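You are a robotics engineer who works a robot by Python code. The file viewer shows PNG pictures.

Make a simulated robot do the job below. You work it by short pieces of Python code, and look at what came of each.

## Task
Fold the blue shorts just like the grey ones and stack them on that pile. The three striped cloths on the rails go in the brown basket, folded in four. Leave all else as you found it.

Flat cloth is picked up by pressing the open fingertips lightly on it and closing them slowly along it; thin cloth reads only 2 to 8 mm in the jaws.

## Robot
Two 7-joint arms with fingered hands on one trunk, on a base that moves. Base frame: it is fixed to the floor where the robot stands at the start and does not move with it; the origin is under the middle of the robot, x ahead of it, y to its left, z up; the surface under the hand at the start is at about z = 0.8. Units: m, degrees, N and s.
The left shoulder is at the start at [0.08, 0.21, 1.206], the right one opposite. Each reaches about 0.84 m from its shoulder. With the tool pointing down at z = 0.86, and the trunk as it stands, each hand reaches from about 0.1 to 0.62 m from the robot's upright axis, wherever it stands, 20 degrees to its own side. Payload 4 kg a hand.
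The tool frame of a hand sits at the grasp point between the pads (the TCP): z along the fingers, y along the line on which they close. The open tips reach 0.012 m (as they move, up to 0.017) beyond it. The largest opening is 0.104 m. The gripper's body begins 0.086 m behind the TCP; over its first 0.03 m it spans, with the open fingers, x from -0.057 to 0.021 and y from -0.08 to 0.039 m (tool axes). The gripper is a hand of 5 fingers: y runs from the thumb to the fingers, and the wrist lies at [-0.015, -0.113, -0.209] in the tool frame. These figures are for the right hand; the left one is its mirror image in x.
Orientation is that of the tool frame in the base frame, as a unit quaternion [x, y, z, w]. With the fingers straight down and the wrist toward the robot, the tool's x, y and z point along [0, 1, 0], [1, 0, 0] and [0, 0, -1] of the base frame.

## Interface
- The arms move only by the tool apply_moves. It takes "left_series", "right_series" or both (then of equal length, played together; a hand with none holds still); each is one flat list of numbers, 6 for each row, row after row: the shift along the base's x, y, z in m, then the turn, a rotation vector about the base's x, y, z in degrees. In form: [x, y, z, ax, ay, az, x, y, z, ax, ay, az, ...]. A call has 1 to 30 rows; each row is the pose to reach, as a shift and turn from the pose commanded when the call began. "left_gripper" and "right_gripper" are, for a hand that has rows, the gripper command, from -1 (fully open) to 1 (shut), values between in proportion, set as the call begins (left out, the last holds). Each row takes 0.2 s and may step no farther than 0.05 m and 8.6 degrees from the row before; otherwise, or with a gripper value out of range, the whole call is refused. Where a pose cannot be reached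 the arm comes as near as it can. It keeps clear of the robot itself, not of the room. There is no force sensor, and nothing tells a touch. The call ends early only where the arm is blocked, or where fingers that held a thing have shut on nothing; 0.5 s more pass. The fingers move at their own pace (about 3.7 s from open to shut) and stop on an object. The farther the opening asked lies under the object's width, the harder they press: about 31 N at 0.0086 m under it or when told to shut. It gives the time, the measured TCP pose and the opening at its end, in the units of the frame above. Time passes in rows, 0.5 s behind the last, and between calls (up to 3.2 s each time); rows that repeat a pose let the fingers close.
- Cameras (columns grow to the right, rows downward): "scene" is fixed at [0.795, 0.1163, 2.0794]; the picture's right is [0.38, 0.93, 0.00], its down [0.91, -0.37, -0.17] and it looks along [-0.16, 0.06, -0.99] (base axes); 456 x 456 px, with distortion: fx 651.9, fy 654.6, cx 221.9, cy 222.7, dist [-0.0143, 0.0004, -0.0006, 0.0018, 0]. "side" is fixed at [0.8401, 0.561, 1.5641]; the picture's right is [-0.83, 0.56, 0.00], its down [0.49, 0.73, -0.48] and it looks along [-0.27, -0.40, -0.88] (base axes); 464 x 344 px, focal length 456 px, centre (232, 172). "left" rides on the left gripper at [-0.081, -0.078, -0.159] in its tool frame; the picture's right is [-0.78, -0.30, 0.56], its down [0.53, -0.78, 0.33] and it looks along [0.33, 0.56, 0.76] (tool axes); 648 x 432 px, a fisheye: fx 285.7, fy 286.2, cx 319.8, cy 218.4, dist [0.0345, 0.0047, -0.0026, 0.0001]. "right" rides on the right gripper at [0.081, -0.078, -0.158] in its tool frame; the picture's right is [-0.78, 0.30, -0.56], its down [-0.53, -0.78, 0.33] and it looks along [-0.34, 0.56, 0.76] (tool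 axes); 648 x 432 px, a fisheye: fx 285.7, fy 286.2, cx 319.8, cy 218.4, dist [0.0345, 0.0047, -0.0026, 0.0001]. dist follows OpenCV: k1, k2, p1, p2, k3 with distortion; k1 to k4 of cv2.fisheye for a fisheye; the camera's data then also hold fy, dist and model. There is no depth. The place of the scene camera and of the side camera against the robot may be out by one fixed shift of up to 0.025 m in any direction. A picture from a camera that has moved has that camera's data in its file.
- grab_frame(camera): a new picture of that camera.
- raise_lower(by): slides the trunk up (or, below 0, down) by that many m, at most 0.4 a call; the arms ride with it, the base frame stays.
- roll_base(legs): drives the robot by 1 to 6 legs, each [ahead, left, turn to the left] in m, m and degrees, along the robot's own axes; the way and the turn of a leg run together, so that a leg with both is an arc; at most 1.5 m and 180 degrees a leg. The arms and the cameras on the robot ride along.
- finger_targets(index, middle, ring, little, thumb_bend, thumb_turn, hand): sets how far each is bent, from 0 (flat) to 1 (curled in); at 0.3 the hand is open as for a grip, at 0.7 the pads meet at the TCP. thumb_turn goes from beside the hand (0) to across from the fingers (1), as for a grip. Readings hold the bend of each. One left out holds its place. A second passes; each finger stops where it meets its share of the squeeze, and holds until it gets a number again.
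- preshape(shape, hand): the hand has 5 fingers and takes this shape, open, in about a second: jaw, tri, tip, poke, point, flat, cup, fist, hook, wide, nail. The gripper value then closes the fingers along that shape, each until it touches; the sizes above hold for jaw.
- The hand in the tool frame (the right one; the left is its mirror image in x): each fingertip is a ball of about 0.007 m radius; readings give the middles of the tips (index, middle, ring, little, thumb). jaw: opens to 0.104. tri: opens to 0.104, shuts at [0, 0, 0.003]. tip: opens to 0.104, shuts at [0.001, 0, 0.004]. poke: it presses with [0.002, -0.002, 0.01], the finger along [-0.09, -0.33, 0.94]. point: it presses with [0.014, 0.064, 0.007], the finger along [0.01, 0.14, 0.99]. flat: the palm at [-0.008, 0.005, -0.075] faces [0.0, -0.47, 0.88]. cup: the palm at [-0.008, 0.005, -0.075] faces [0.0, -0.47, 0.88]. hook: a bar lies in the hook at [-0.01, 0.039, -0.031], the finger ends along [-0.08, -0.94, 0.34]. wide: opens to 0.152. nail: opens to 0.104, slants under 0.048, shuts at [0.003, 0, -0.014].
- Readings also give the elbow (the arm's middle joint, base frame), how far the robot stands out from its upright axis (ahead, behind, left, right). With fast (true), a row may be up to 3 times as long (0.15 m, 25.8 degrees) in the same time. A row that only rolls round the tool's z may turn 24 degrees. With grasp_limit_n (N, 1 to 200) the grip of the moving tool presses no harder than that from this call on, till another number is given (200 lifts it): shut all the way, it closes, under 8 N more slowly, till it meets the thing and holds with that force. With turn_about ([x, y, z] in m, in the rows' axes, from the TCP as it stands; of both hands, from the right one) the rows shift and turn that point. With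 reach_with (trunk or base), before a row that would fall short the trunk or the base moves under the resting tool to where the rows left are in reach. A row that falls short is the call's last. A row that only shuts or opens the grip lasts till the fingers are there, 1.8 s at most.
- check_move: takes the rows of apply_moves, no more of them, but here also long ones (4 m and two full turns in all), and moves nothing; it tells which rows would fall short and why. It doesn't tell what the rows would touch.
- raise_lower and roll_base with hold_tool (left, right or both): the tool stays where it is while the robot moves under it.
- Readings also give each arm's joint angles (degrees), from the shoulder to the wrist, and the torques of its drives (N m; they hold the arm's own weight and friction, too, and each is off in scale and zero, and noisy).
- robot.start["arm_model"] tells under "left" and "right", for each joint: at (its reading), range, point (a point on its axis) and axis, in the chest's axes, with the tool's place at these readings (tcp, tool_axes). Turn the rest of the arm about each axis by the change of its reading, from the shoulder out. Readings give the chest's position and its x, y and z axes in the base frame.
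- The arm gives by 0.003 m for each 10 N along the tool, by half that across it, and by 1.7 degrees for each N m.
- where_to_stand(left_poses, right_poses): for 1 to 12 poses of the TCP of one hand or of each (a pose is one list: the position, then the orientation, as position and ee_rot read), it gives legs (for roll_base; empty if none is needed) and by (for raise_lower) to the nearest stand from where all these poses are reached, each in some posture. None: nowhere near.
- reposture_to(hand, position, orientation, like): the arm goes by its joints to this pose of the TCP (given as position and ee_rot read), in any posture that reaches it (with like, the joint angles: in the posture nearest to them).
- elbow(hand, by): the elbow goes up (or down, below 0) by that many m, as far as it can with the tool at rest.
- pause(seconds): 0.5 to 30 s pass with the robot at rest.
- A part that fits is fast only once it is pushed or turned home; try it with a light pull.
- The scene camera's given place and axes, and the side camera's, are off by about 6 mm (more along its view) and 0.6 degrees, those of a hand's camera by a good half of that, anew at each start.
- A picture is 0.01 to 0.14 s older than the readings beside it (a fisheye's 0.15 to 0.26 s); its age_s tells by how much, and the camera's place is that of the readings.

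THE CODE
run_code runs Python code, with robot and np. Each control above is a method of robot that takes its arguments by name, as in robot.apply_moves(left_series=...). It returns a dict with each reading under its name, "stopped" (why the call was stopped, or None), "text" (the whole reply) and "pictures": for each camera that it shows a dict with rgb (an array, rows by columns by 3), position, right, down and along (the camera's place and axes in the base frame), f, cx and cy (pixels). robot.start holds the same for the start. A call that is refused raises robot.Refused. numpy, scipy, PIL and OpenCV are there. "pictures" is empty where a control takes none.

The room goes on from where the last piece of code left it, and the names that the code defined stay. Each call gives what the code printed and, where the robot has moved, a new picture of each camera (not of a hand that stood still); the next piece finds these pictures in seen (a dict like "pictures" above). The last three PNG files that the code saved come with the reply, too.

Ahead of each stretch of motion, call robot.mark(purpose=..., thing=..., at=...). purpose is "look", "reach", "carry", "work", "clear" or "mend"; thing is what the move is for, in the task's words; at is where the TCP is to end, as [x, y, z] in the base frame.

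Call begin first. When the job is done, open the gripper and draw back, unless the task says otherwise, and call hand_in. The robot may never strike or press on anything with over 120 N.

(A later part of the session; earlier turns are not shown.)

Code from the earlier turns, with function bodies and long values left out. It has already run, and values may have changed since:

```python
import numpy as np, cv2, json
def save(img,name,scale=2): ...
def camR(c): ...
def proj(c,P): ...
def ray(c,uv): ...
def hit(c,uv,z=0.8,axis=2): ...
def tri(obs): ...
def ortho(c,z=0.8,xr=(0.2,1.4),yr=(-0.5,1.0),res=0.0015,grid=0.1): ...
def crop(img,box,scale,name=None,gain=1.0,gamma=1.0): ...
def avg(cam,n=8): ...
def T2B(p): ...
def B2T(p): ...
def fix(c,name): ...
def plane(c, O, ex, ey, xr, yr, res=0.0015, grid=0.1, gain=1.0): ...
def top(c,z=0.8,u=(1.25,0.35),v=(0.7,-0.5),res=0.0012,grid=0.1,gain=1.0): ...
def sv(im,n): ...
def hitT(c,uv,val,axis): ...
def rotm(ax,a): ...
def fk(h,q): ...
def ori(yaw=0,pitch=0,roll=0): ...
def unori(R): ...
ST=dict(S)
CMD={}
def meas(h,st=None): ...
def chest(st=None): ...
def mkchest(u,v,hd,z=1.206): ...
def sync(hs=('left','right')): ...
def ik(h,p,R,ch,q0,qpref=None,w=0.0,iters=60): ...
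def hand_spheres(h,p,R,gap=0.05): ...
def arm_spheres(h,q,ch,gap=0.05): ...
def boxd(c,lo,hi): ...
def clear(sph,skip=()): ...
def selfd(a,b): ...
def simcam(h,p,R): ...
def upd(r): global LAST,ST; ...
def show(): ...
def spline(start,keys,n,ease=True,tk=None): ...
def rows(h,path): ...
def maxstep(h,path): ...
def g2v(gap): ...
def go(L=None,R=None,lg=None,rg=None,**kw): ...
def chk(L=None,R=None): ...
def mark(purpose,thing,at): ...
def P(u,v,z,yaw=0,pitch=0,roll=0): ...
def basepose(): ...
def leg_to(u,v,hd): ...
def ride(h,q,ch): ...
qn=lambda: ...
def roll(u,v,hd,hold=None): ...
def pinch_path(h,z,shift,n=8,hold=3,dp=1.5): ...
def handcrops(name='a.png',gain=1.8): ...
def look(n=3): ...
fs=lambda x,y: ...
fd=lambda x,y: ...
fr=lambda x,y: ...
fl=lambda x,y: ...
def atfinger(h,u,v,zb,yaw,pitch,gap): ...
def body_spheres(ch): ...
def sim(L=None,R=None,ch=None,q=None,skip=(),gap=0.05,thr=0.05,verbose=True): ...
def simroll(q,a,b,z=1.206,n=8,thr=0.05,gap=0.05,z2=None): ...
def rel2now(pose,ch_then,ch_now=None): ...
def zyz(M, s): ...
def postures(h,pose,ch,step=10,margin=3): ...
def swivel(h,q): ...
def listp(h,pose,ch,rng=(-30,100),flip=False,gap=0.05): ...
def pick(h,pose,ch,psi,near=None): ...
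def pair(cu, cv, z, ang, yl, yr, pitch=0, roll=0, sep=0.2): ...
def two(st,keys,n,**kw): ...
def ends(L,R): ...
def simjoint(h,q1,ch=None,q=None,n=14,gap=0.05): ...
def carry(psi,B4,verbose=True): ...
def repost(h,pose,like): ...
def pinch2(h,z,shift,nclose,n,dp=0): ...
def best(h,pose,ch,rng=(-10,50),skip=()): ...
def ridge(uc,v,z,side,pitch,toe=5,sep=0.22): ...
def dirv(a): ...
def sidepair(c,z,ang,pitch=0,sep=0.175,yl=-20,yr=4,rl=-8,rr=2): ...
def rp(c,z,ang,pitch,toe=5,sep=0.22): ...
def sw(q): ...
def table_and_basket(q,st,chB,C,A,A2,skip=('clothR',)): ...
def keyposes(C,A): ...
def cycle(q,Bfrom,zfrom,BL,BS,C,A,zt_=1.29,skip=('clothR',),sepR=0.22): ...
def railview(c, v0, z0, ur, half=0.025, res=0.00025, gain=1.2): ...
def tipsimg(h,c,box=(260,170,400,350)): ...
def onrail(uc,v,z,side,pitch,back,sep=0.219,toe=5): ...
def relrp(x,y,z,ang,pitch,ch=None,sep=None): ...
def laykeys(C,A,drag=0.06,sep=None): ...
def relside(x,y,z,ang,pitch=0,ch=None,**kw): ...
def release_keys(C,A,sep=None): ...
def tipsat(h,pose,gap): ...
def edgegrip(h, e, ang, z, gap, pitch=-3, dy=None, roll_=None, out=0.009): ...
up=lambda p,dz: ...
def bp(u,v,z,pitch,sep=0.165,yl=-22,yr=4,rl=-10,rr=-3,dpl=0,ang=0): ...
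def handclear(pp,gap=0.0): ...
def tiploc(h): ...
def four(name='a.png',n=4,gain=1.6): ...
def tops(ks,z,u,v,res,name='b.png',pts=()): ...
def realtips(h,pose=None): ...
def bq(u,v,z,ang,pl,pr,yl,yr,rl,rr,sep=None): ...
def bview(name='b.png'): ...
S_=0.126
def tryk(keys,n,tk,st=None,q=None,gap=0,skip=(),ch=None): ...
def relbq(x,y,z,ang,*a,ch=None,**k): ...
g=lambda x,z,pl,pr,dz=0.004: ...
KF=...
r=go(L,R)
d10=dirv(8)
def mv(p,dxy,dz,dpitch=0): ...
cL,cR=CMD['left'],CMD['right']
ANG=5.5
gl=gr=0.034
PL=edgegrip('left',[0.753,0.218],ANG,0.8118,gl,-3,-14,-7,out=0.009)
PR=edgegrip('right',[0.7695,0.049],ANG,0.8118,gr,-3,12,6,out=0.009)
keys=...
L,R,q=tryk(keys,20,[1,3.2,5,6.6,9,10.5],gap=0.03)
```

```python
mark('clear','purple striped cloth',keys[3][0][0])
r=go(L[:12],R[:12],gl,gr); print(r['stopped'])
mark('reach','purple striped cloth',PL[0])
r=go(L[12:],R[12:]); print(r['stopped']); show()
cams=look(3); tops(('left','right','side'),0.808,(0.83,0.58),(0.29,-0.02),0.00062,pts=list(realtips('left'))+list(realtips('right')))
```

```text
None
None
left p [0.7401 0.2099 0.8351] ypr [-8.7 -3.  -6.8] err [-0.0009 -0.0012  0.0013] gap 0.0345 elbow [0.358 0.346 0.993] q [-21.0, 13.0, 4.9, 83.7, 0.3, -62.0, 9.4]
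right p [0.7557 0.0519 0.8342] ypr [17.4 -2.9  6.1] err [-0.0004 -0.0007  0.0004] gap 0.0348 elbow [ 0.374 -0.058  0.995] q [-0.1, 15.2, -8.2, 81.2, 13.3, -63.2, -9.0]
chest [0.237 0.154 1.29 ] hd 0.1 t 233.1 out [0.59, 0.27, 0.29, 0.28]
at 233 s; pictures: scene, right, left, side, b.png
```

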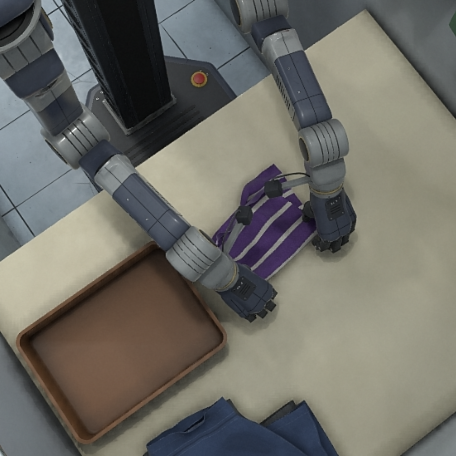

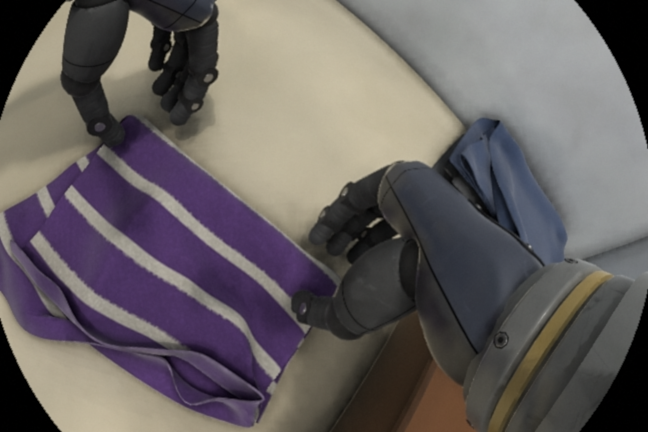

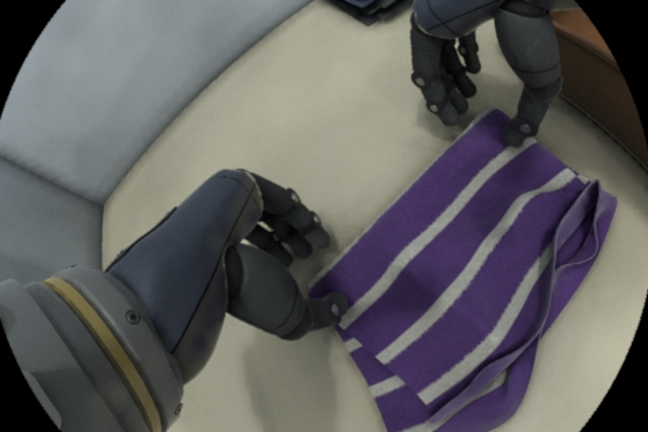

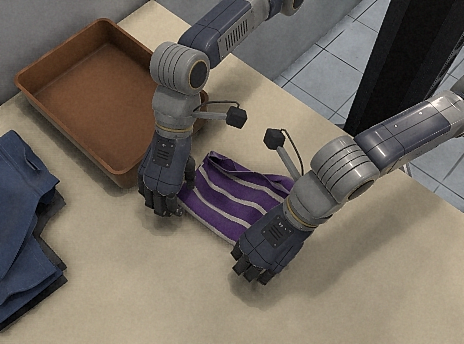

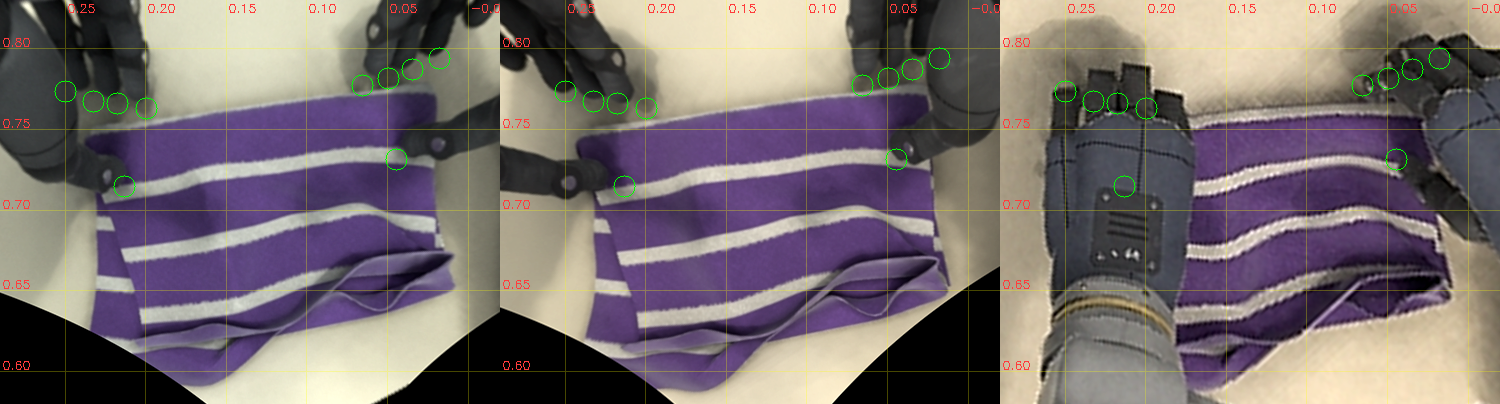

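```python
pl=CMD['left'][0][:2]+[-0.001,-0.004]; pr=CMD['right'][0][:2]+[0.001,-0.001]
PL=P(pl[0],pl[1],0.811,-8.5,-0.5,-6); PR=P(pr[0],pr[1],0.811,17.5,-0.5,5.5); print(handclear((PL,PR),gl))
L,R=two(CMD,[(PL,PR)],4,tk=[1])
r=go(L,R); print(r['stopped']); show()
mark('work','purple striped cloth',PL[0])
L=pinch2('left',0.812,0.014,6,8,dp=5); R=pinch2('right',0.812,0.014,6,8,dp=5)
r=go(L,R,0,0); print(r['stopped']); show()
four()
for h in('left','right'): print(h,ST[h+'_bend'],ST[h+'_fingertips'])
```

```text
((0.01, 'cam', 'cam'), {'rbL': (0.028, 'palm')})
None
left p [0.7386 0.206  0.8156] ypr [-8.3 -0.4 -5.9] err [-0.0014 -0.0011  0.0046] gap 0.035 elbow [0.347 0.349 0.991] q [-22.0, 10.8, 4.2, 81.5, -2.0, -55.2, 11.8]
right p [0.7559 0.0509 0.8136] ypr [17.5 -0.6  5.6] err [-0.0013 -0.0008  0.0026] gap 0.035 elbow [ 0.363 -0.058  0.993] q [0.1, 13.1, -8.2, 78.7, 13.9, -56.7, -11.1]
chest [0.235 0.154 1.29 ] hd 0.1 t 234.2 out [0.59, 0.27, 0.29, 0.28]
None
left p [0.7265 0.2075 0.8177] ypr [-8.3  5.  -6. ] err [ 0.0002 -0.0017  0.0057] gap 0.0 elbow [0.318 0.361 0.989] q [-22.9, 4.9, 3.6, 86.1, -3.7, -48.7, 13.9]
right p [0.7439 0.0467 0.8163] ypr [17.6  4.7  5.3] err [ 0.0001 -0.0007  0.0043] gap 0.0 elbow [ 0.332 -0.059  0.99 ] q [1.3, 7.1, -7.6, 83.7, 16.1, -51.1, -15.0]
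chest [0.235 0.154 1.29 ] hd 0.1 t 236.2 out [0.56, 0.27, 0.3, 0.28]
left [0.68, 0.7, 0.72, 0.72, 0.67, 1.0] [[-0.0065, 0.0059, 0.005], [0.0108, 0.0038, 0.0048], [0.0276, 0.001, 0.0001], [0.0432, 0.0021, -0.0117], [0.0002, -0.0141, 0.0038]]
right [0.68, 0.7, 0.71, 0.72, 0.68, 1.0] [[0.006, 0.005, 0.0043], [-0.0124, 0.0036, 0.0048], [-0.0283, 0.0015, 0.0009], [-0.0421, 0.0025, -0.0122], [0.0013, -0.0104, 0.0024]]
at 237 s; pictures: scene, right, left, side, a.png
```

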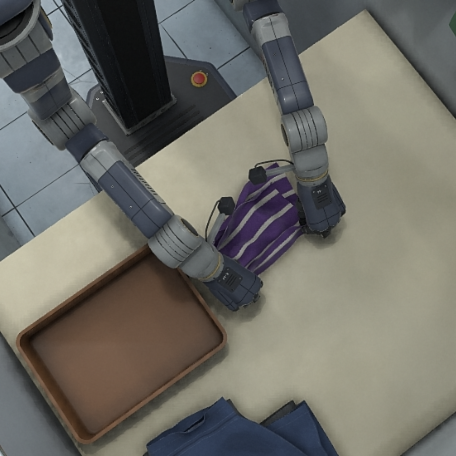

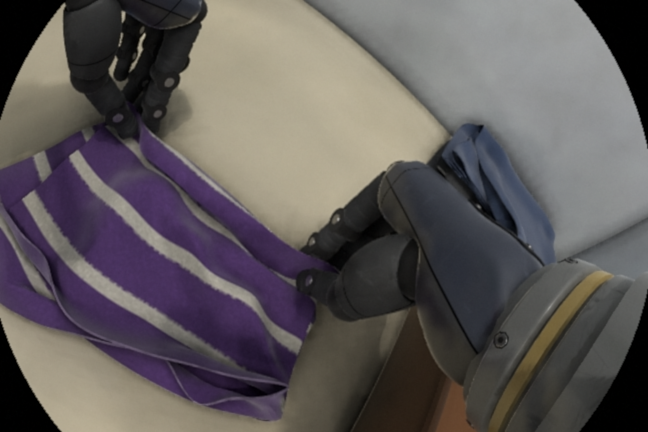

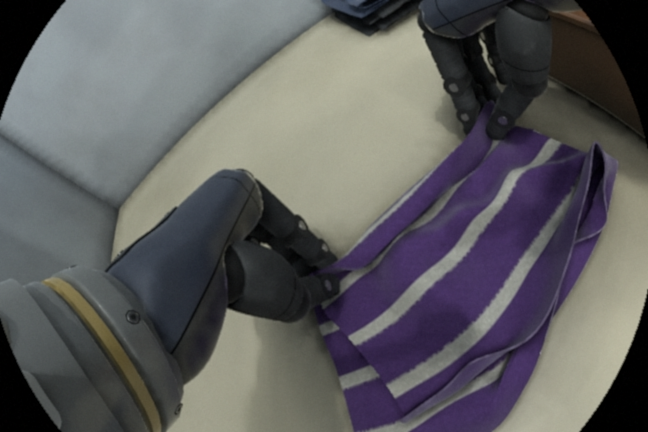

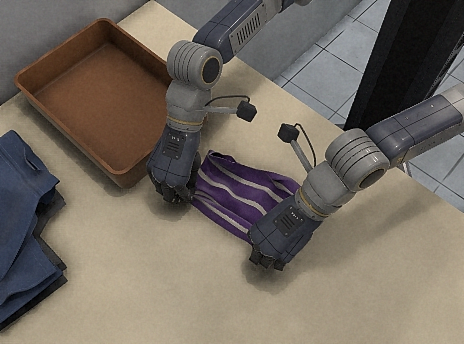

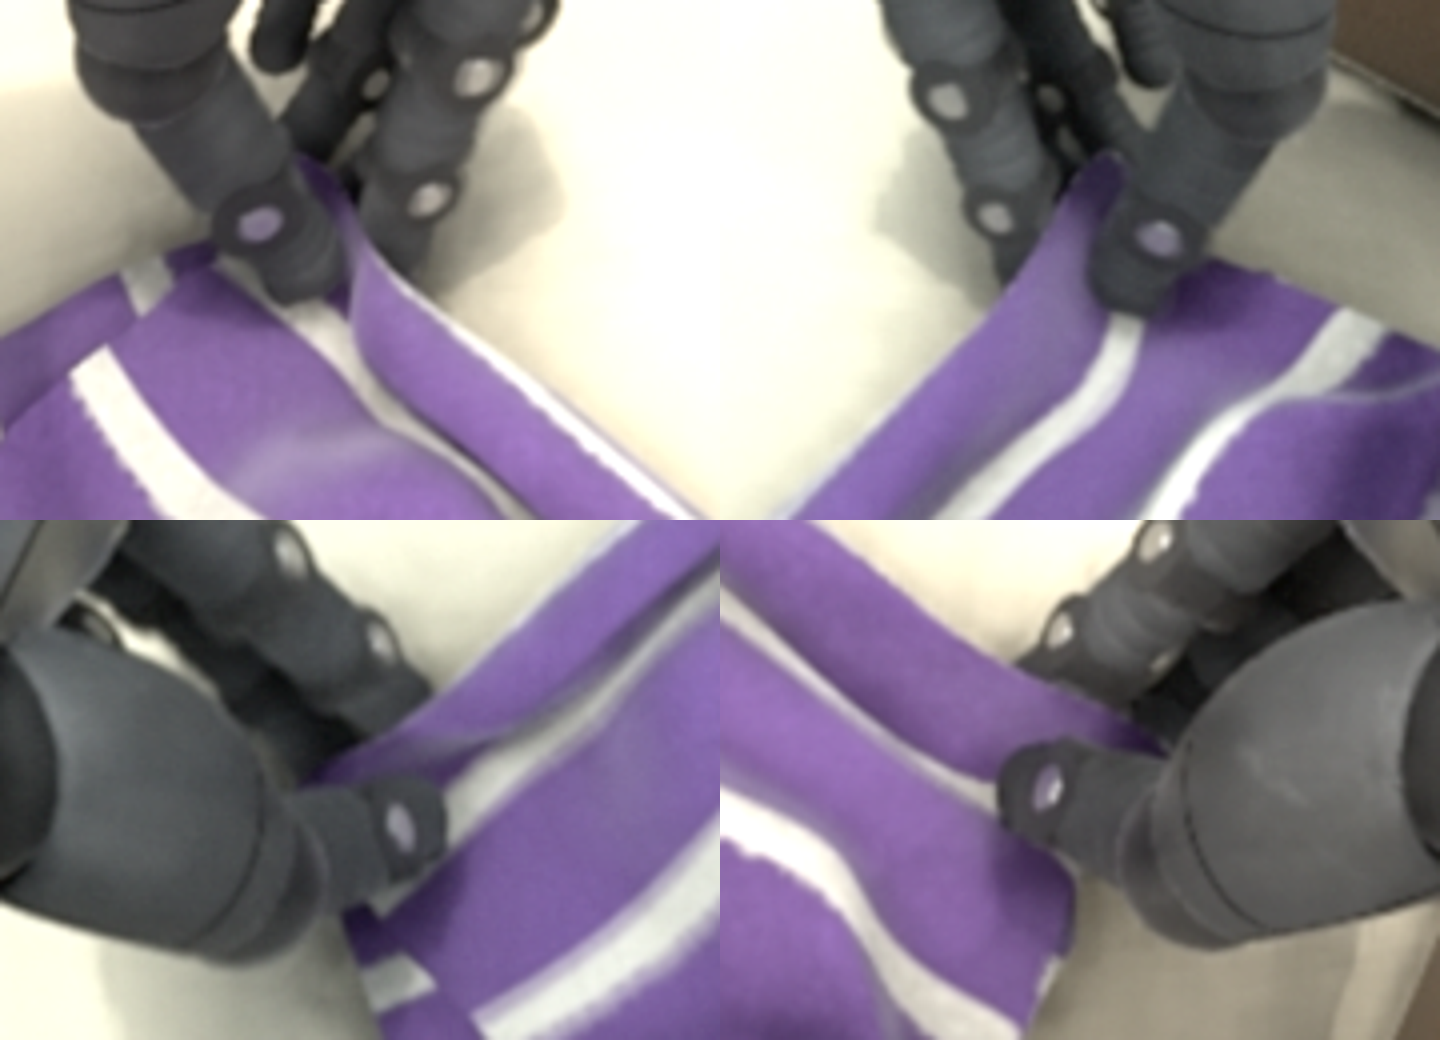

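```python
SP=0.163
def bk(u,z,pl,pr,v=-0.208,yl=-16,yr=8,rl=-7,rr=0,sep=None): return bq(u,v,z,0,pl,pr,yl,yr,rl,rr,sep=sep or SP)
KC=[bq(0.72,0.125,0.87,5,6,8,-14,12,-6,5,sep=SP),bq(0.69,0.09,0.99,4,10,18,-14,10,-7,3,sep=SP),bq(0.665,-0.06,1.04,0,12,24,-16,8,-8,0,sep=SP),bk(0.635,1.01,10,24,v=-0.195),bk(0.628,0.945,8,20)]
KL=[bk(0.66,0.905,8,16),bk(0.705,0.865,6,12),bk(0.735,0.826,4,10)]
KR=[bk(0.742,0.828,6,12),bk(0.757,0.836,14,18),bk(0.765,0.875,16,20),bk(0.76,0.93,12,18)]
for k in KL: print(handclear(k))
for k in KR: print(handclear(k,0.022))
L,R,q=tryk(KC,18,[0.8,2,3.5,4.8,5.8]); print(sw(q))
L2,R2,q=tryk(KL,8,[1,2,3],ends(L,R),q); print(sw(q)); chk(L+L2,R+R2)
L3,R3,q=tryk(KR,10,[2,3.5,4.5,5.5],ends(L2,R2),q,gap=0.022)
```

```text
((0.019, 'cam', 'cam'), {'rwallR': (0.007, 'wrist')})
((0.014, 'cam', 'cam'), {'lbL': (0.026, 'tip'), 'rwallR': (0.008, 'wrist'), 'rbR': (0.016, 'tip')})
((0.012, 'cam', 'cam'), {'lbF': (0.02, 'fing'), 'lbL': (0.02, 'knuck'), 'rwallR': (0.009, 'wrist'), 'rbR': (0.016, 'tip')})
((0.014, 'cam', 'cam'), {'lbF': (0.009, 'fing'), 'lbL': (0.021, 'knuck'), 'rwallR': (0.008, 'wrist'), 'rbF': (0.02, 'fing'), 'rbR': (0.017, 'tip')})
((0.021, 'cam', 'cam'), {'lbF': (-0.0, 'fing'), 'lbL': (0.021, 'palm'), 'rwallR': (0.006, 'wrist'), 'rbF': (0.012, 'fing'), 'rbR': (0.017, 'tip')})
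((0.023, 'cam', 'cam'), {'lbF': (0.011, 'tip'), 'rwallR': (0.005, 'wrist'), 'rbF': (0.016, 'tip'), 'rbR': (0.023, 'tip')})
((0.021, 'cam', 'cam'), {'rwallR': (0.006, 'wrist')})
(np.float64(0.0603), np.float64(2.2)) (np.float64(0.061), np.float64(4.0))
ikerr {'left': 0, 'right': 0} j6 {'left': 84, 'right': 93} self (0.023, 'cam', 'cam', 0) body (0.098, 'elbow', 'col', 'right', 7)
  near {('right', 'bF'): (0.043, 'knuck', 0), ('right', 'bL'): (0.026, 'palm', 0), ('right', 'wallR'): (0.005, 'wrist', 16)}
   left [-57.  38. -15.  66. -24. -72.  58.] elbow [0.411 0.223 1.043]
   right [ 38.  10.  28.  99.  49. -88. -67.] elbow [ 0.347 -0.071  0.991]
{'left': 10, 'right': -6}
ikerr {'left': 0, 'right': 0} j6 {'left': 70, 'right': 86} self (0.012, 'cam', 'cam', 7) body (0.159, 'elbow', 'chest', 'left', 7)
  near {('right', 'wallR'): (0.005, 'wrist', 0), ('left', 'bL'): (0.02, 'knuck', 7), ('right', 'bR'): (0.015, 'tip', 5), ('left', 'bF'): (0.02, 'fing', 7), ('right', 'bF'): (0.031, 'fing', 7)}
   left [-51.  53. -13.  20. -21. -40.  60.] elbow [0.46  0.19  1.094]
   right [ 30.  21.  20.  68.  35. -65. -68.] elbow [ 0.395 -0.096  1.003]
{'left': 12, 'right': -9}
check: every row is in reach
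ikerr {'left': 0, 'right': 0} j6 {'left': 51, 'right': 73} self (0.012, 'cam', 'cam', 0) body (0.159, 'elbow', 'chest', 'left', 0)
  near {('left', 'bF'): (-0.0, 'fing', 5), ('left', 'bL'): (0.02, 'knuck', 0), ('right', 'wallR'): (0.005, 'wrist', 6), ('right', 'bF'): (0.012, 'fing', 5), ('right', 'bR'): (0.017, 'tip', 0)}
   left [-47.  50. -15.  42. -21. -52.  54.] elbow [0.463 0.208 1.082]
   right [ 30.  25.  21.  80.  38. -73. -60.] elbow [ 0.41  -0.104  1.009]
at 238 s; pictures: scene, side
```

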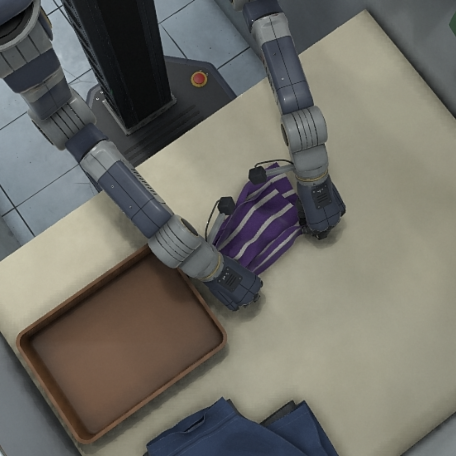

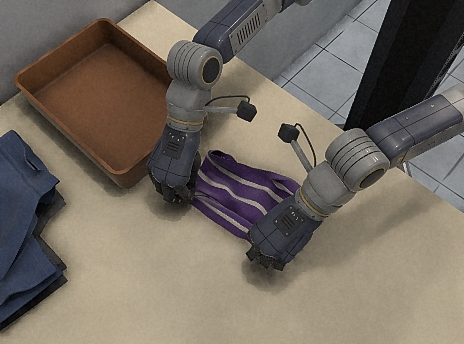

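```python
def bk(u,z,pl,pr,v=-0.205,yl=-21,yr=2,rl=-9,rr=-3,sep=None): return bq(u,v,z,0,pl,pr,yl,yr,rl,rr,sep=sep or SP)
KC=[bq(0.72,0.125,0.87,5,6,8,-14,12,-6,5,sep=SP),bq(0.69,0.09,0.99,4,10,20,-15,9,-7,2,sep=SP),bq(0.665,-0.06,1.04,0,10,26,-19,4,-9,-2,sep=SP),bk(0.635,1.01,8,26,v=-0.193),bk(0.628,0.945,6,22)]
KL=[bk(0.66,0.905,6,19),bk(0.705,0.865,5,16),bk(0.733,0.826,4,14)]
KR=[bk(0.739,0.828,7,15),bk(0.752,0.836,15,22),bk(0.762,0.875,16,24),bk(0.755,0.93,12,22)]
for k in KL: print(handclear(k))
for k in KR: print(handclear(k,0.022))
L,R,q=tryk(KC,22,[0.8,2,3.5,4.8,5.8]); print(sw(q))
L2,R2,q=tryk(KL,8,[1,2,3],ends(L,R),q); print(sw(q)); chk(L+L2,R+R2)
L3,R3,q=tryk(KR,10,[2,3.5,4.5,5.5],ends(L2,R2),q,gap=0.022)
```

```text
((0.02, 'cam', 'cam'), {})
((0.016, 'cam', 'cam'), {'lbL': (0.025, 'tip'), 'rbR': (0.019, 'tip')})
((0.013, 'cam', 'cam'), {'lbF': (0.019, 'fing'), 'lbL': (0.016, 'palm'), 'rbR': (0.018, 'tip')})
((0.014, 'cam', 'cam'), {'lbF': (0.009, 'fing'), 'lbL': (0.015, 'palm'), 'rbF': (0.028, 'fing'), 'rbR': (0.019, 'fing')})
((0.021, 'cam', 'cam'), {'lbF': (0.002, 'fing'), 'lbL': (0.014, 'palm'), 'rbF': (0.02, 'fing'), 'rbR': (0.019, 'tip')})
((0.023, 'cam', 'cam'), {'lbF': (0.012, 'tip'), 'rbF': (0.021, 'tip'), 'rbR': (0.027, 'tip')})
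((0.022, 'cam', 'cam'), {})
(np.float64(0.0504), np.float64(2.4)) (np.float64(0.0506), np.float64(3.9))
ikerr {'left': 0, 'right': 0} j6 {'left': 84, 'right': 82} self (0.023, 'cam', 'cam', 0) body (0.083, 'elbow', 'col', 'right', 10)
  near {('right', 'bF'): (0.042, 'knuck', 0), ('right', 'bL'): (0.025, 'palm', 0), ('right', 'wallR'): (0.037, 'wrist', 20)}
   left [-54.  37. -14.  69. -17. -69.  50.] elbow [0.413 0.233 1.039]
   right [ 34.   3.  29. 105.  50. -77. -63.] elbow [ 0.316 -0.047  0.989]
{'left': 9, 'right': -2}
ikerr {'left': 0, 'right': 0} j6 {'left': 67, 'right': 75} self (0.013, 'cam', 'cam', 7) body (0.123, 'elbow', 'col', 'right', 0)
  near {('right', 'wallR'): (0.037, 'wrist', 0), ('left', 'bL'): (0.016, 'palm', 7), ('right', 'bR'): (0.018, 'tip', 5), ('left', 'bF'): (0.019, 'fing', 7), ('right', 'bN'): (0.041, 'flange', 7), ('right', 'bF'): (0.039, 'fing', 7)}
   left [-48.  49. -12.  26. -14. -38.  49.] elbow [0.458 0.206 1.08 ]
   right [ 26.  15.  22.  74.  37. -55. -64.] elbow [ 0.368 -0.075  0.995]
{'left': 10, 'right': -7}
check: every row is in reach
ikerr {'left': 0, 'right': 0} j6 {'left': 48, 'right': 62} self (0.013, 'cam', 'cam', 0) body (0.172, 'elbow', 'chest', 'left', 0)
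  near {('left', 'bF'): (0.001, 'fing', 5), ('left', 'bL'): (0.013, 'palm', 4), ('right', 'wallR'): (0.037, 'wrist', 4), ('right', 'bN'): (0.038, 'flange', 4), ('right', 'bF'): (0.019, 'fing', 5), ('right', 'bR'): (0.019, 'fing', 0)}
   left [-45.  47. -13.  48. -15. -49.  45.] elbow [0.46  0.222 1.07 ]
   right [ 26.  17.  22.  87.  39. -63. -57.] elbow [ 0.38  -0.081  0.997]
at 238 s; pictures: scene, side
```

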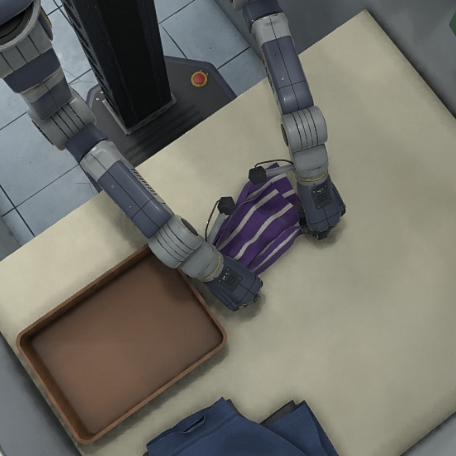

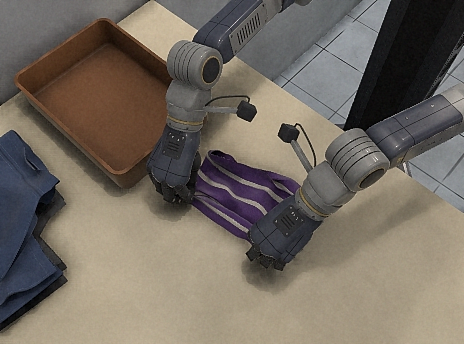

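```python
KC2=KC[:3]+[bk(0.64,1.0,8,26,v=-0.2)]
L,R,q=tryk(KC2,20,[0.8,2,3.5,4.9])
mark('carry','purple striped cloth',KL[-1][0][0])
r=go(L,R); print(r['stopped']); show()
cams=bview()
```

```text
(np.float64(0.0454), np.float64(2.2)) (np.float64(0.0459), np.float64(3.9))
ikerr {'left': 0, 'right': 0} j6 {'left': 85, 'right': 80} self (0.023, 'cam', 'cam', 0) body (0.083, 'elbow', 'col', 'right', 10)
  near {('right', 'bF'): (0.042, 'knuck', 0), ('right', 'bL'): (0.025, 'palm', 0), ('right', 'wallR'): (0.042, 'wrist', 19)}
   left [-53.  40. -13.  74. -16. -75.  46.] elbow [0.424 0.223 1.048]
   right [ 34.   6.  29. 110.  50. -81. -57.] elbow [ 0.332 -0.058  0.989]
None
left p [ 0.6387 -0.1197  1.001 ] ypr [-21.1   8.2  -8.9] err [-0.0013 -0.0012  0.001 ] gap 0.0 elbow [0.42  0.222 1.047] q [-54.5, 39.9, -11.9, 75.1, -17.6, -75.6, 45.9]
right p [ 0.6394 -0.2821  1.0007] ypr [ 2.2 26.  -3.2] err [-0.0006 -0.0006  0.0007] gap 0.0 elbow [ 0.332 -0.056  0.989] q [33.8, 6.3, 29.2, 110.9, 50.6, -81.1, -57.7]
chest [0.236 0.152 1.29 ] hd 0.1 t 243.2 out [0.45, 0.27, 0.3, 0.5]
at 244 s; pictures: scene, right, left, side, b.png
```

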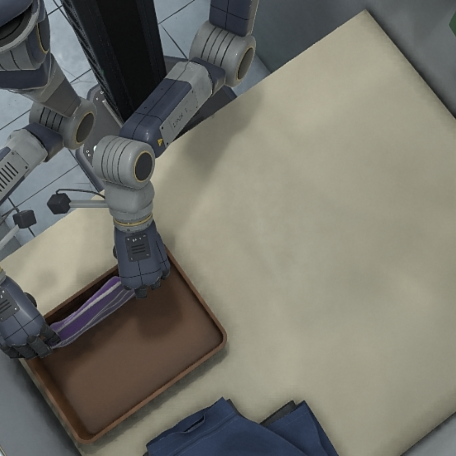

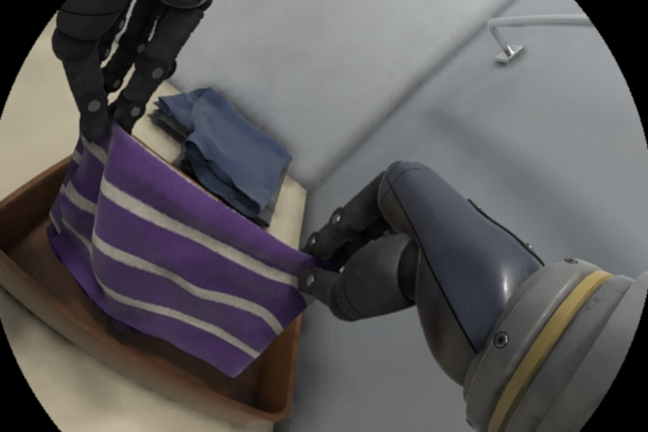

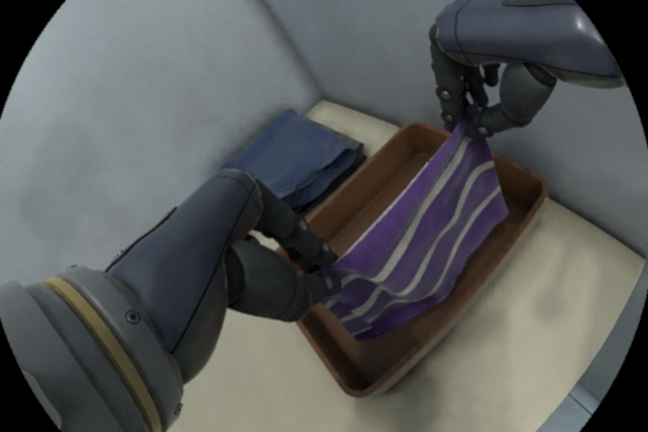

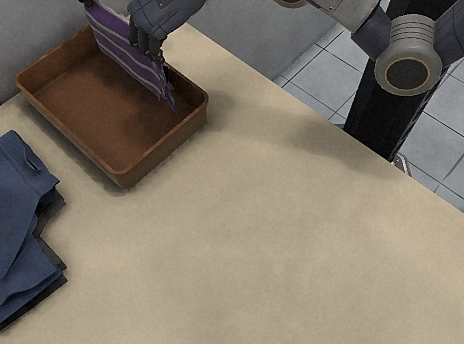

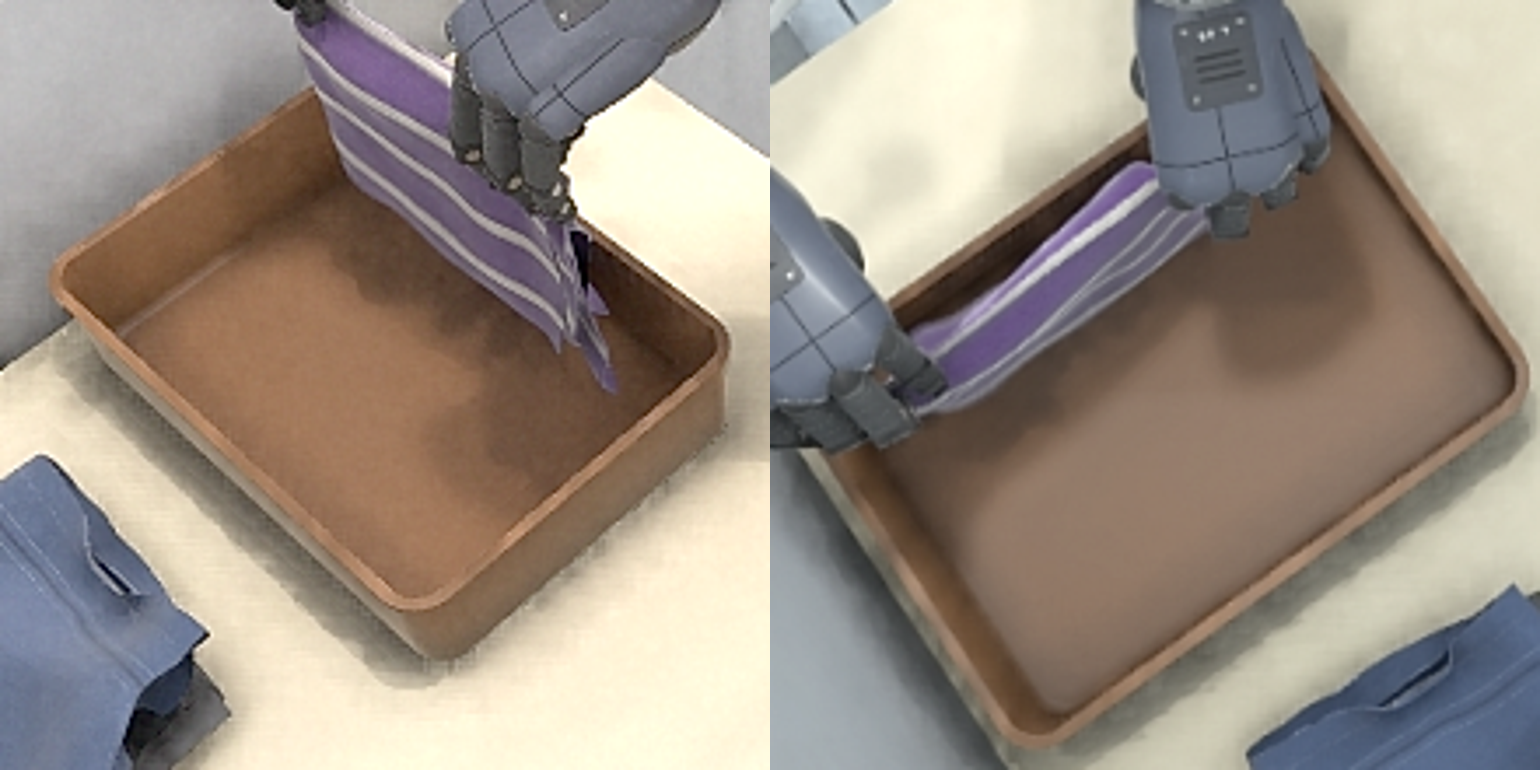

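```python
KL=[bk(0.622,0.966,6,23),bk(0.648,0.927,6,20),bk(0.69,0.892,6,18),bk(0.725,0.858,5,16),bk(0.74,0.826,5,14)]
L,R,q=tryk(KL,13,[1,2,3,4,5])
r=go(L,R); print(r['stopped']); show()
cams=bview()
```

```text
(np.float64(0.0345), np.float64(0.6)) (np.float64(0.0345), np.float64(1.6))
ikerr {'left': 0, 'right': 0} j6 {'left': 75, 'right': 81} self (0.013, 'cam', 'cam', 11) body (0.124, 'elbow', 'col', 'right', 3)
  near {('right', 'wallR'): (0.037, 'wrist', 3), ('left', 'bL'): (0.015, 'palm', 12), ('right', 'bR'): (0.018, 'tip', 9), ('left', 'bF'): (0.012, 'fing', 12), ('right', 'bF'): (0.032, 'fing', 12), ('right', 'bN'): (0.044, 'flange', 12)}
   left [-48.  49. -10.  26. -16. -36.  49.] elbow [0.459 0.204 1.079]
   right [ 26.  15.  22.  73.  37. -55. -64.] elbow [ 0.373 -0.078  0.995]
None
left p [ 0.7389 -0.1246  0.8279] ypr [-20.9   5.   -8.7] err [-0.0011 -0.0011  0.0019] gap 0.0 elbow [0.457 0.206 1.079] q [-48.7, 49.1, -10.5, 26.7, -17.0, -37.6, 50.0]
right p [ 0.7395 -0.2874  0.8286] ypr [ 1.8 14.5 -3.2] err [-0.0005 -0.0009  0.0026] gap 0.0 elbow [ 0.371 -0.075  0.995] q [25.9, 15.0, 21.9, 74.1, 37.4, -55.2, -64.1]
chest [0.236 0.153 1.29 ] hd 0.1 t 246.8 out [0.55, 0.27, 0.3, 0.5]
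at 247 s; pictures: scene, right, left, side, b.png
```

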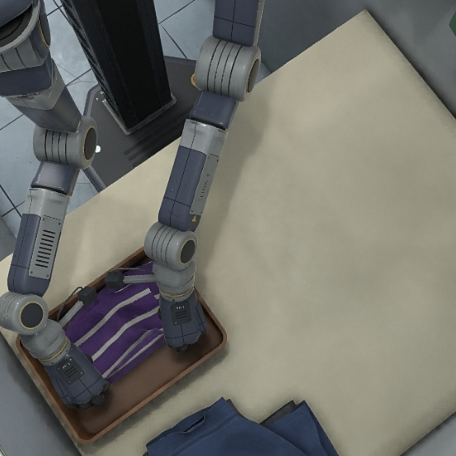

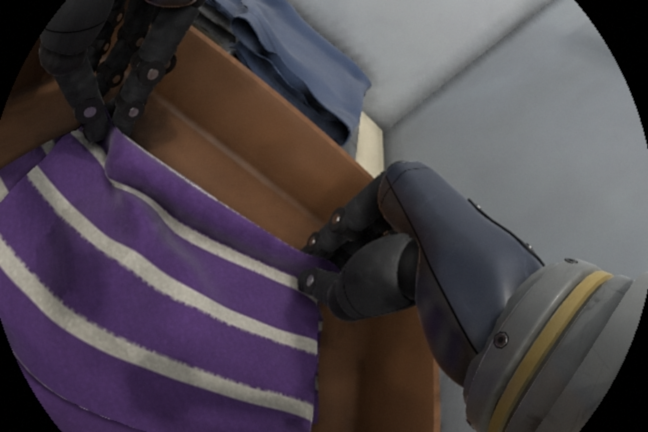

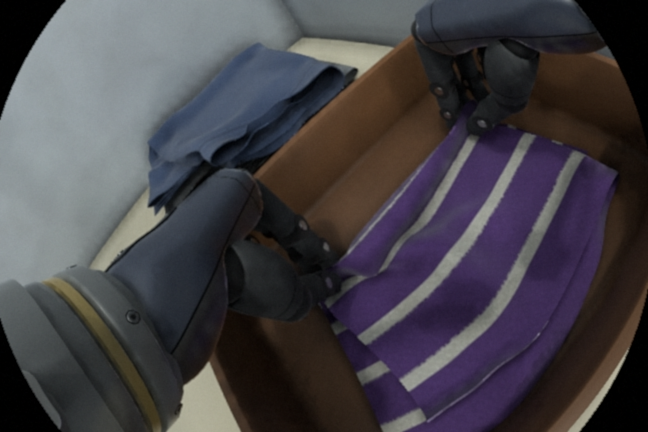

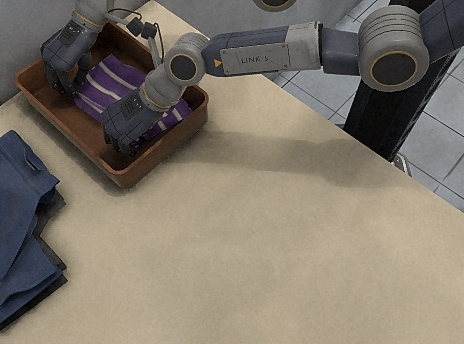

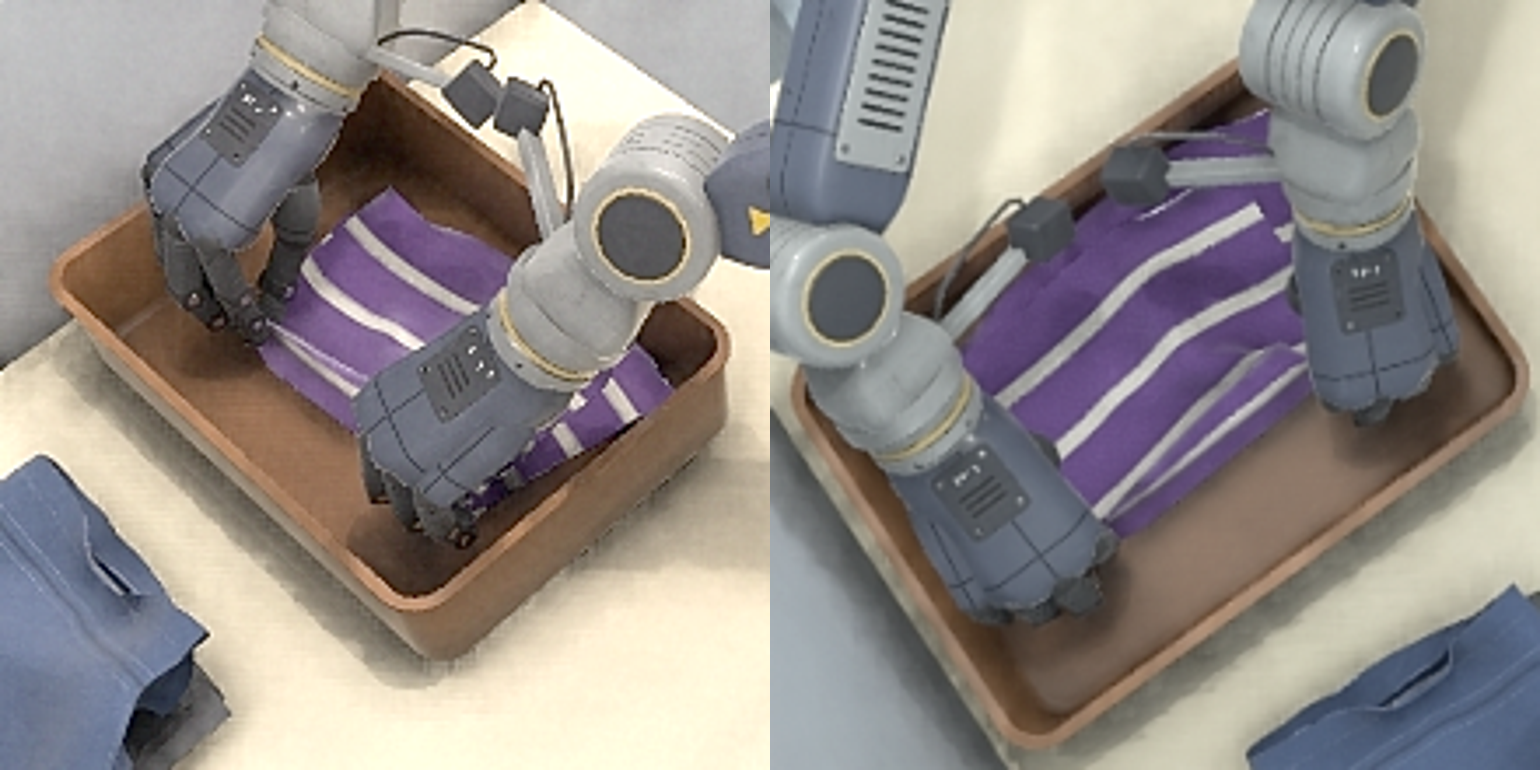

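```python
KR=[bk(0.744,0.828,9,16),bk(0.753,0.837,17,23),bk(0.763,0.877,18,25),bk(0.745,0.96,16,24,v=-0.19)]
L,R,q=tryk(KR,10,[2,3.5,4.6,6],gap=0.022)
mark('clear','purple striped cloth',KR[-1][0][0])
r=go(L,R,0.022,0.022); print(r['stopped']); show()
cams=bview()
```

```text
(np.float64(0.0361), np.float64(5.0)) (np.float64(0.0361), np.float64(4.4))
ikerr {'left': 0, 'right': 0} j6 {'left': 52, 'right': 65} self (0.013, 'cam', 'cam', 0) body (0.172, 'elbow', 'chest', 'left', 0)
  near {('left', 'bF'): (0.004, 'fing', 4), ('left', 'bL'): (0.012, 'palm', 4), ('right', 'wallR'): (0.037, 'wrist', 4), ('right', 'bN'): (0.036, 'flange', 4), ('right', 'bF'): (0.019, 'fing', 5), ('right', 'bR'): (0.019, 'fing', 0)}
   left [-45.  41. -13.  61. -18. -53.  43.] elbow [0.446 0.238 1.051]
   right [ 25.  14.  22.  95.  39. -65. -53.] elbow [ 0.369 -0.075  0.994]
None
left p [ 0.7439 -0.1087  0.9613] ypr [-21.3  16.3  -8.7] err [-0.0011 -0.0002  0.0013] gap 0.0248 elbow [0.445 0.24  1.05 ] q [-44.9, 40.7, -12.9, 61.2, -18.2, -53.3, 43.4]
right p [ 0.7441 -0.2724  0.961 ] ypr [ 1.8 24.2 -3. ] err [-0.0009 -0.0009  0.001 ] gap 0.0225 elbow [ 0.368 -0.073  0.994] q [25.2, 14.3, 21.7, 95.1, 39.4, -65.4, -53.1]
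chest [0.236 0.153 1.289] hd 0.1 t 249.2 out [0.56, 0.27, 0.3, 0.49]
at 249 s; pictures: scene, right, left, side, b.png
```

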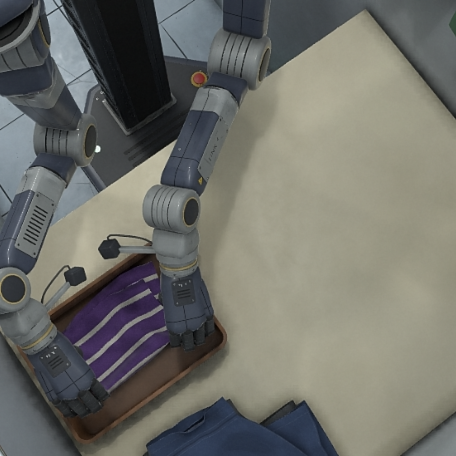

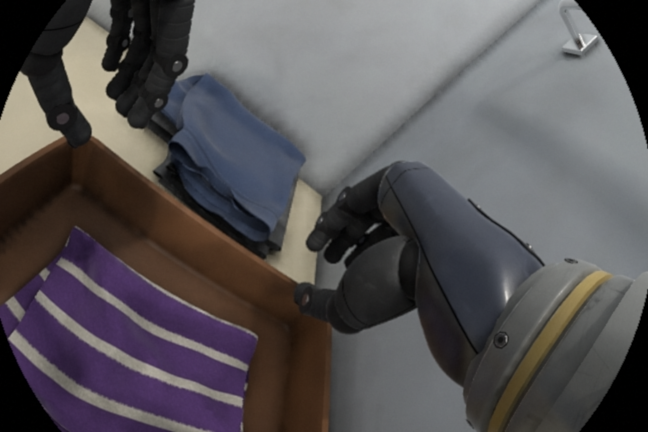

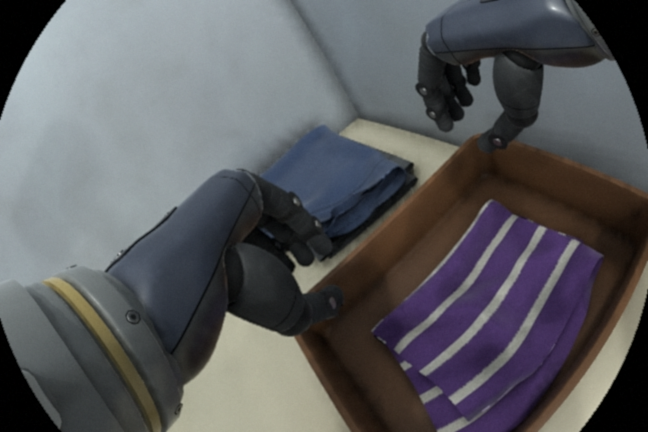

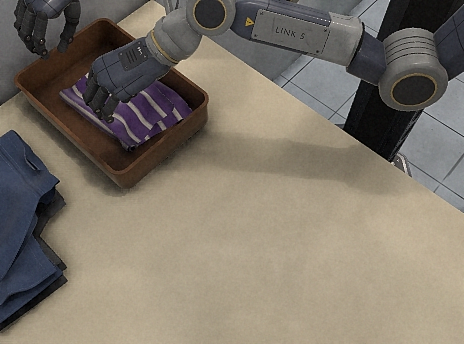

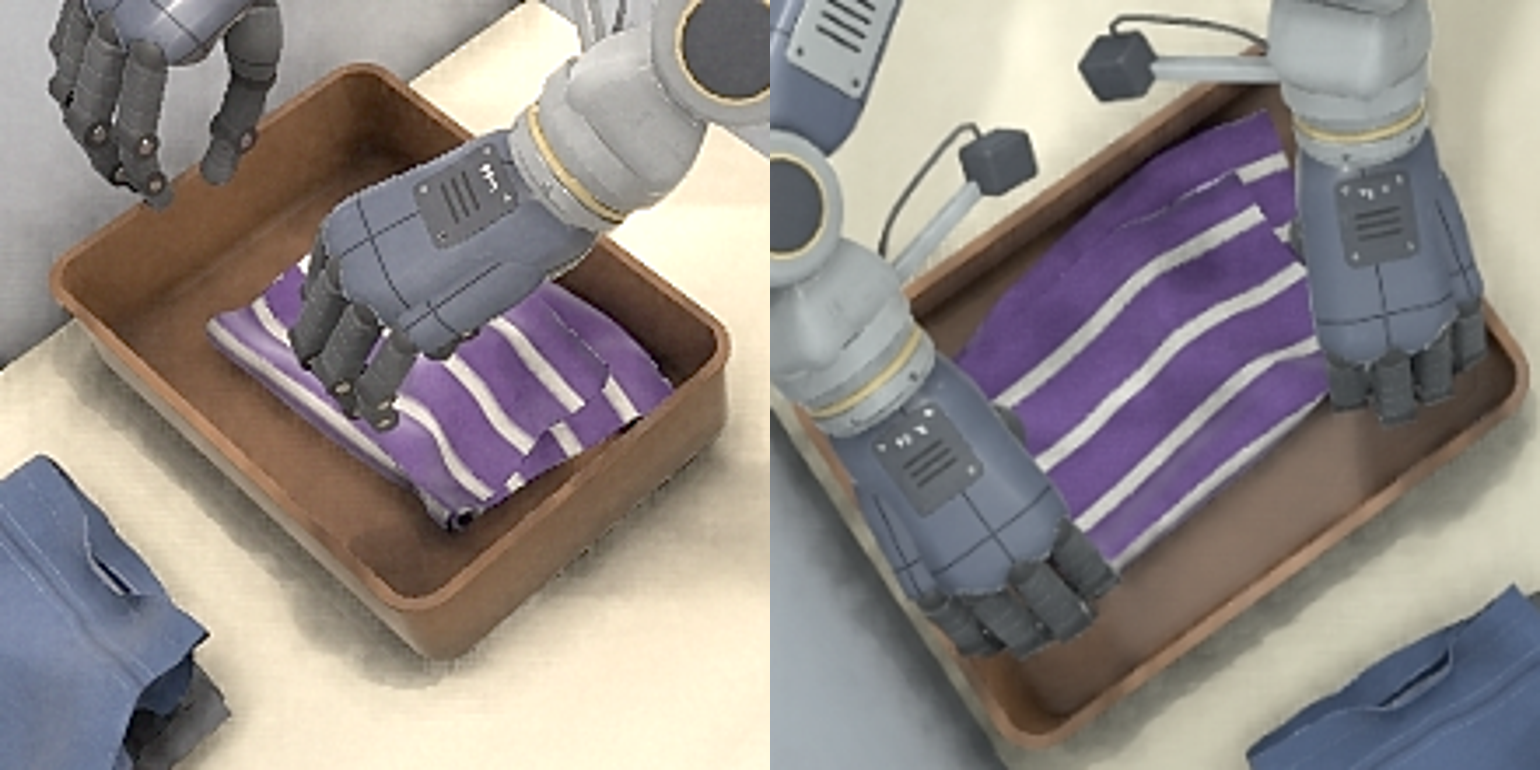

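```python
VL,ZL=0.532,1.3205
def prerail(uc,inb=0.09,z=1.375,pitch=40,sep=0.219): return ridge(uc,VL-inb,z,1,pitch,5,sep)
for B in [(0.36,0.0,52),(0.34,0.02,48),(0.33,0.05,45),(0.30,0.08,40),(0.36,0.05,52)]:
  for zt in (1.42,1.46):
    ch=mkchest(*B,zt); pp=onrail(0.7575,VL,ZL,1,35,0.003); po=ridge(0.7575,VL-0.165,1.425,1,35,5,0.226)
    print(B,zt,[ (b[0],b[1],b[2]) if b else None for b in (best('left',pp[0],ch,skip=('clothL',)),best('right',pp[1],ch,skip=('clothL',)))],[b[0] if b else None for b in (best('left',po[0],ch),best('right',po[1],ch))])
```

```text
(0.36, 0.0, 52) 1.42 [(1.69, -10, [-43, 47, 14, 91, -67, -81, 36]), (2.76, 30, [17, 66, -33, 57, 70, -52, -34])] [0.8, 2.46]
(0.36, 0.0, 52) 1.46 [(1.84, -10, [-44, 41, 15, 90, -67, -78, 41]), (2.75, 50, [25, 69, -55, 57, 88, -40, -36])] [0.84, 2.61]
(0.34, 0.02, 48) 1.42 [(1.57, -10, [-43, 46, 14, 91, -70, -84, 37]), (2.53, 10, [6, 65, -11, 53, 59, -61, -44])] [0.71, 2.44]
(0.34, 0.02, 48) 1.46 [(1.71, -10, [-44, 41, 15, 91, -70, -81, 43]), (2.51, 50, [22, 70, -54, 52, 93, -41, -43])] [0.74, 2.57]
(0.33, 0.05, 45) 1.42 [(1.41, -10, [-45, 45, 14, 93, -74, -87, 38]), (2.6, 20, [10, 66, -22, 54, 68, -59, -43])] [0.58, 2.38]
(0.33, 0.05, 45) 1.46 [(1.53, -10, [-46, 40, 16, 93, -73, -84, 44]), (2.58, 10, [5, 60, -12, 54, 62, -60, -49])] [0.6, 2.54]
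(0.3, 0.08, 40) 1.42 [(1.24, -10, [-46, 46, 14, 92, -78, -90, 41]), (2.2, -10, [-5, 68, 11, 46, 48, -70, -56])] [0.44, 2.3]
(0.3, 0.08, 40) 1.46 [(1.34, -10, [-47, 41, 15, 91, -77, -88, 47]), (2.19, -10, [-5, 64, 11, 46, 50, -68, -60])] [0.45, 2.44]
(0.36, 0.05, 52) 1.42 [(1.46, -10, [-50, 45, 14, 94, -72, -86, 37]), (2.94, 40, [30, 65, -45, 70, 77, -51, -29])] [0.27, 2.4]
(0.36, 0.05, 52) 1.46 [(1.59, -10, [-52, 39, 16, 94, -72, -83, 43]), (3.16, 40, [31, 61, -47, 69, 78, -48, -33])] [0.52, 2.46]
at 249 s; pictures: none, as the robot has not moved
```

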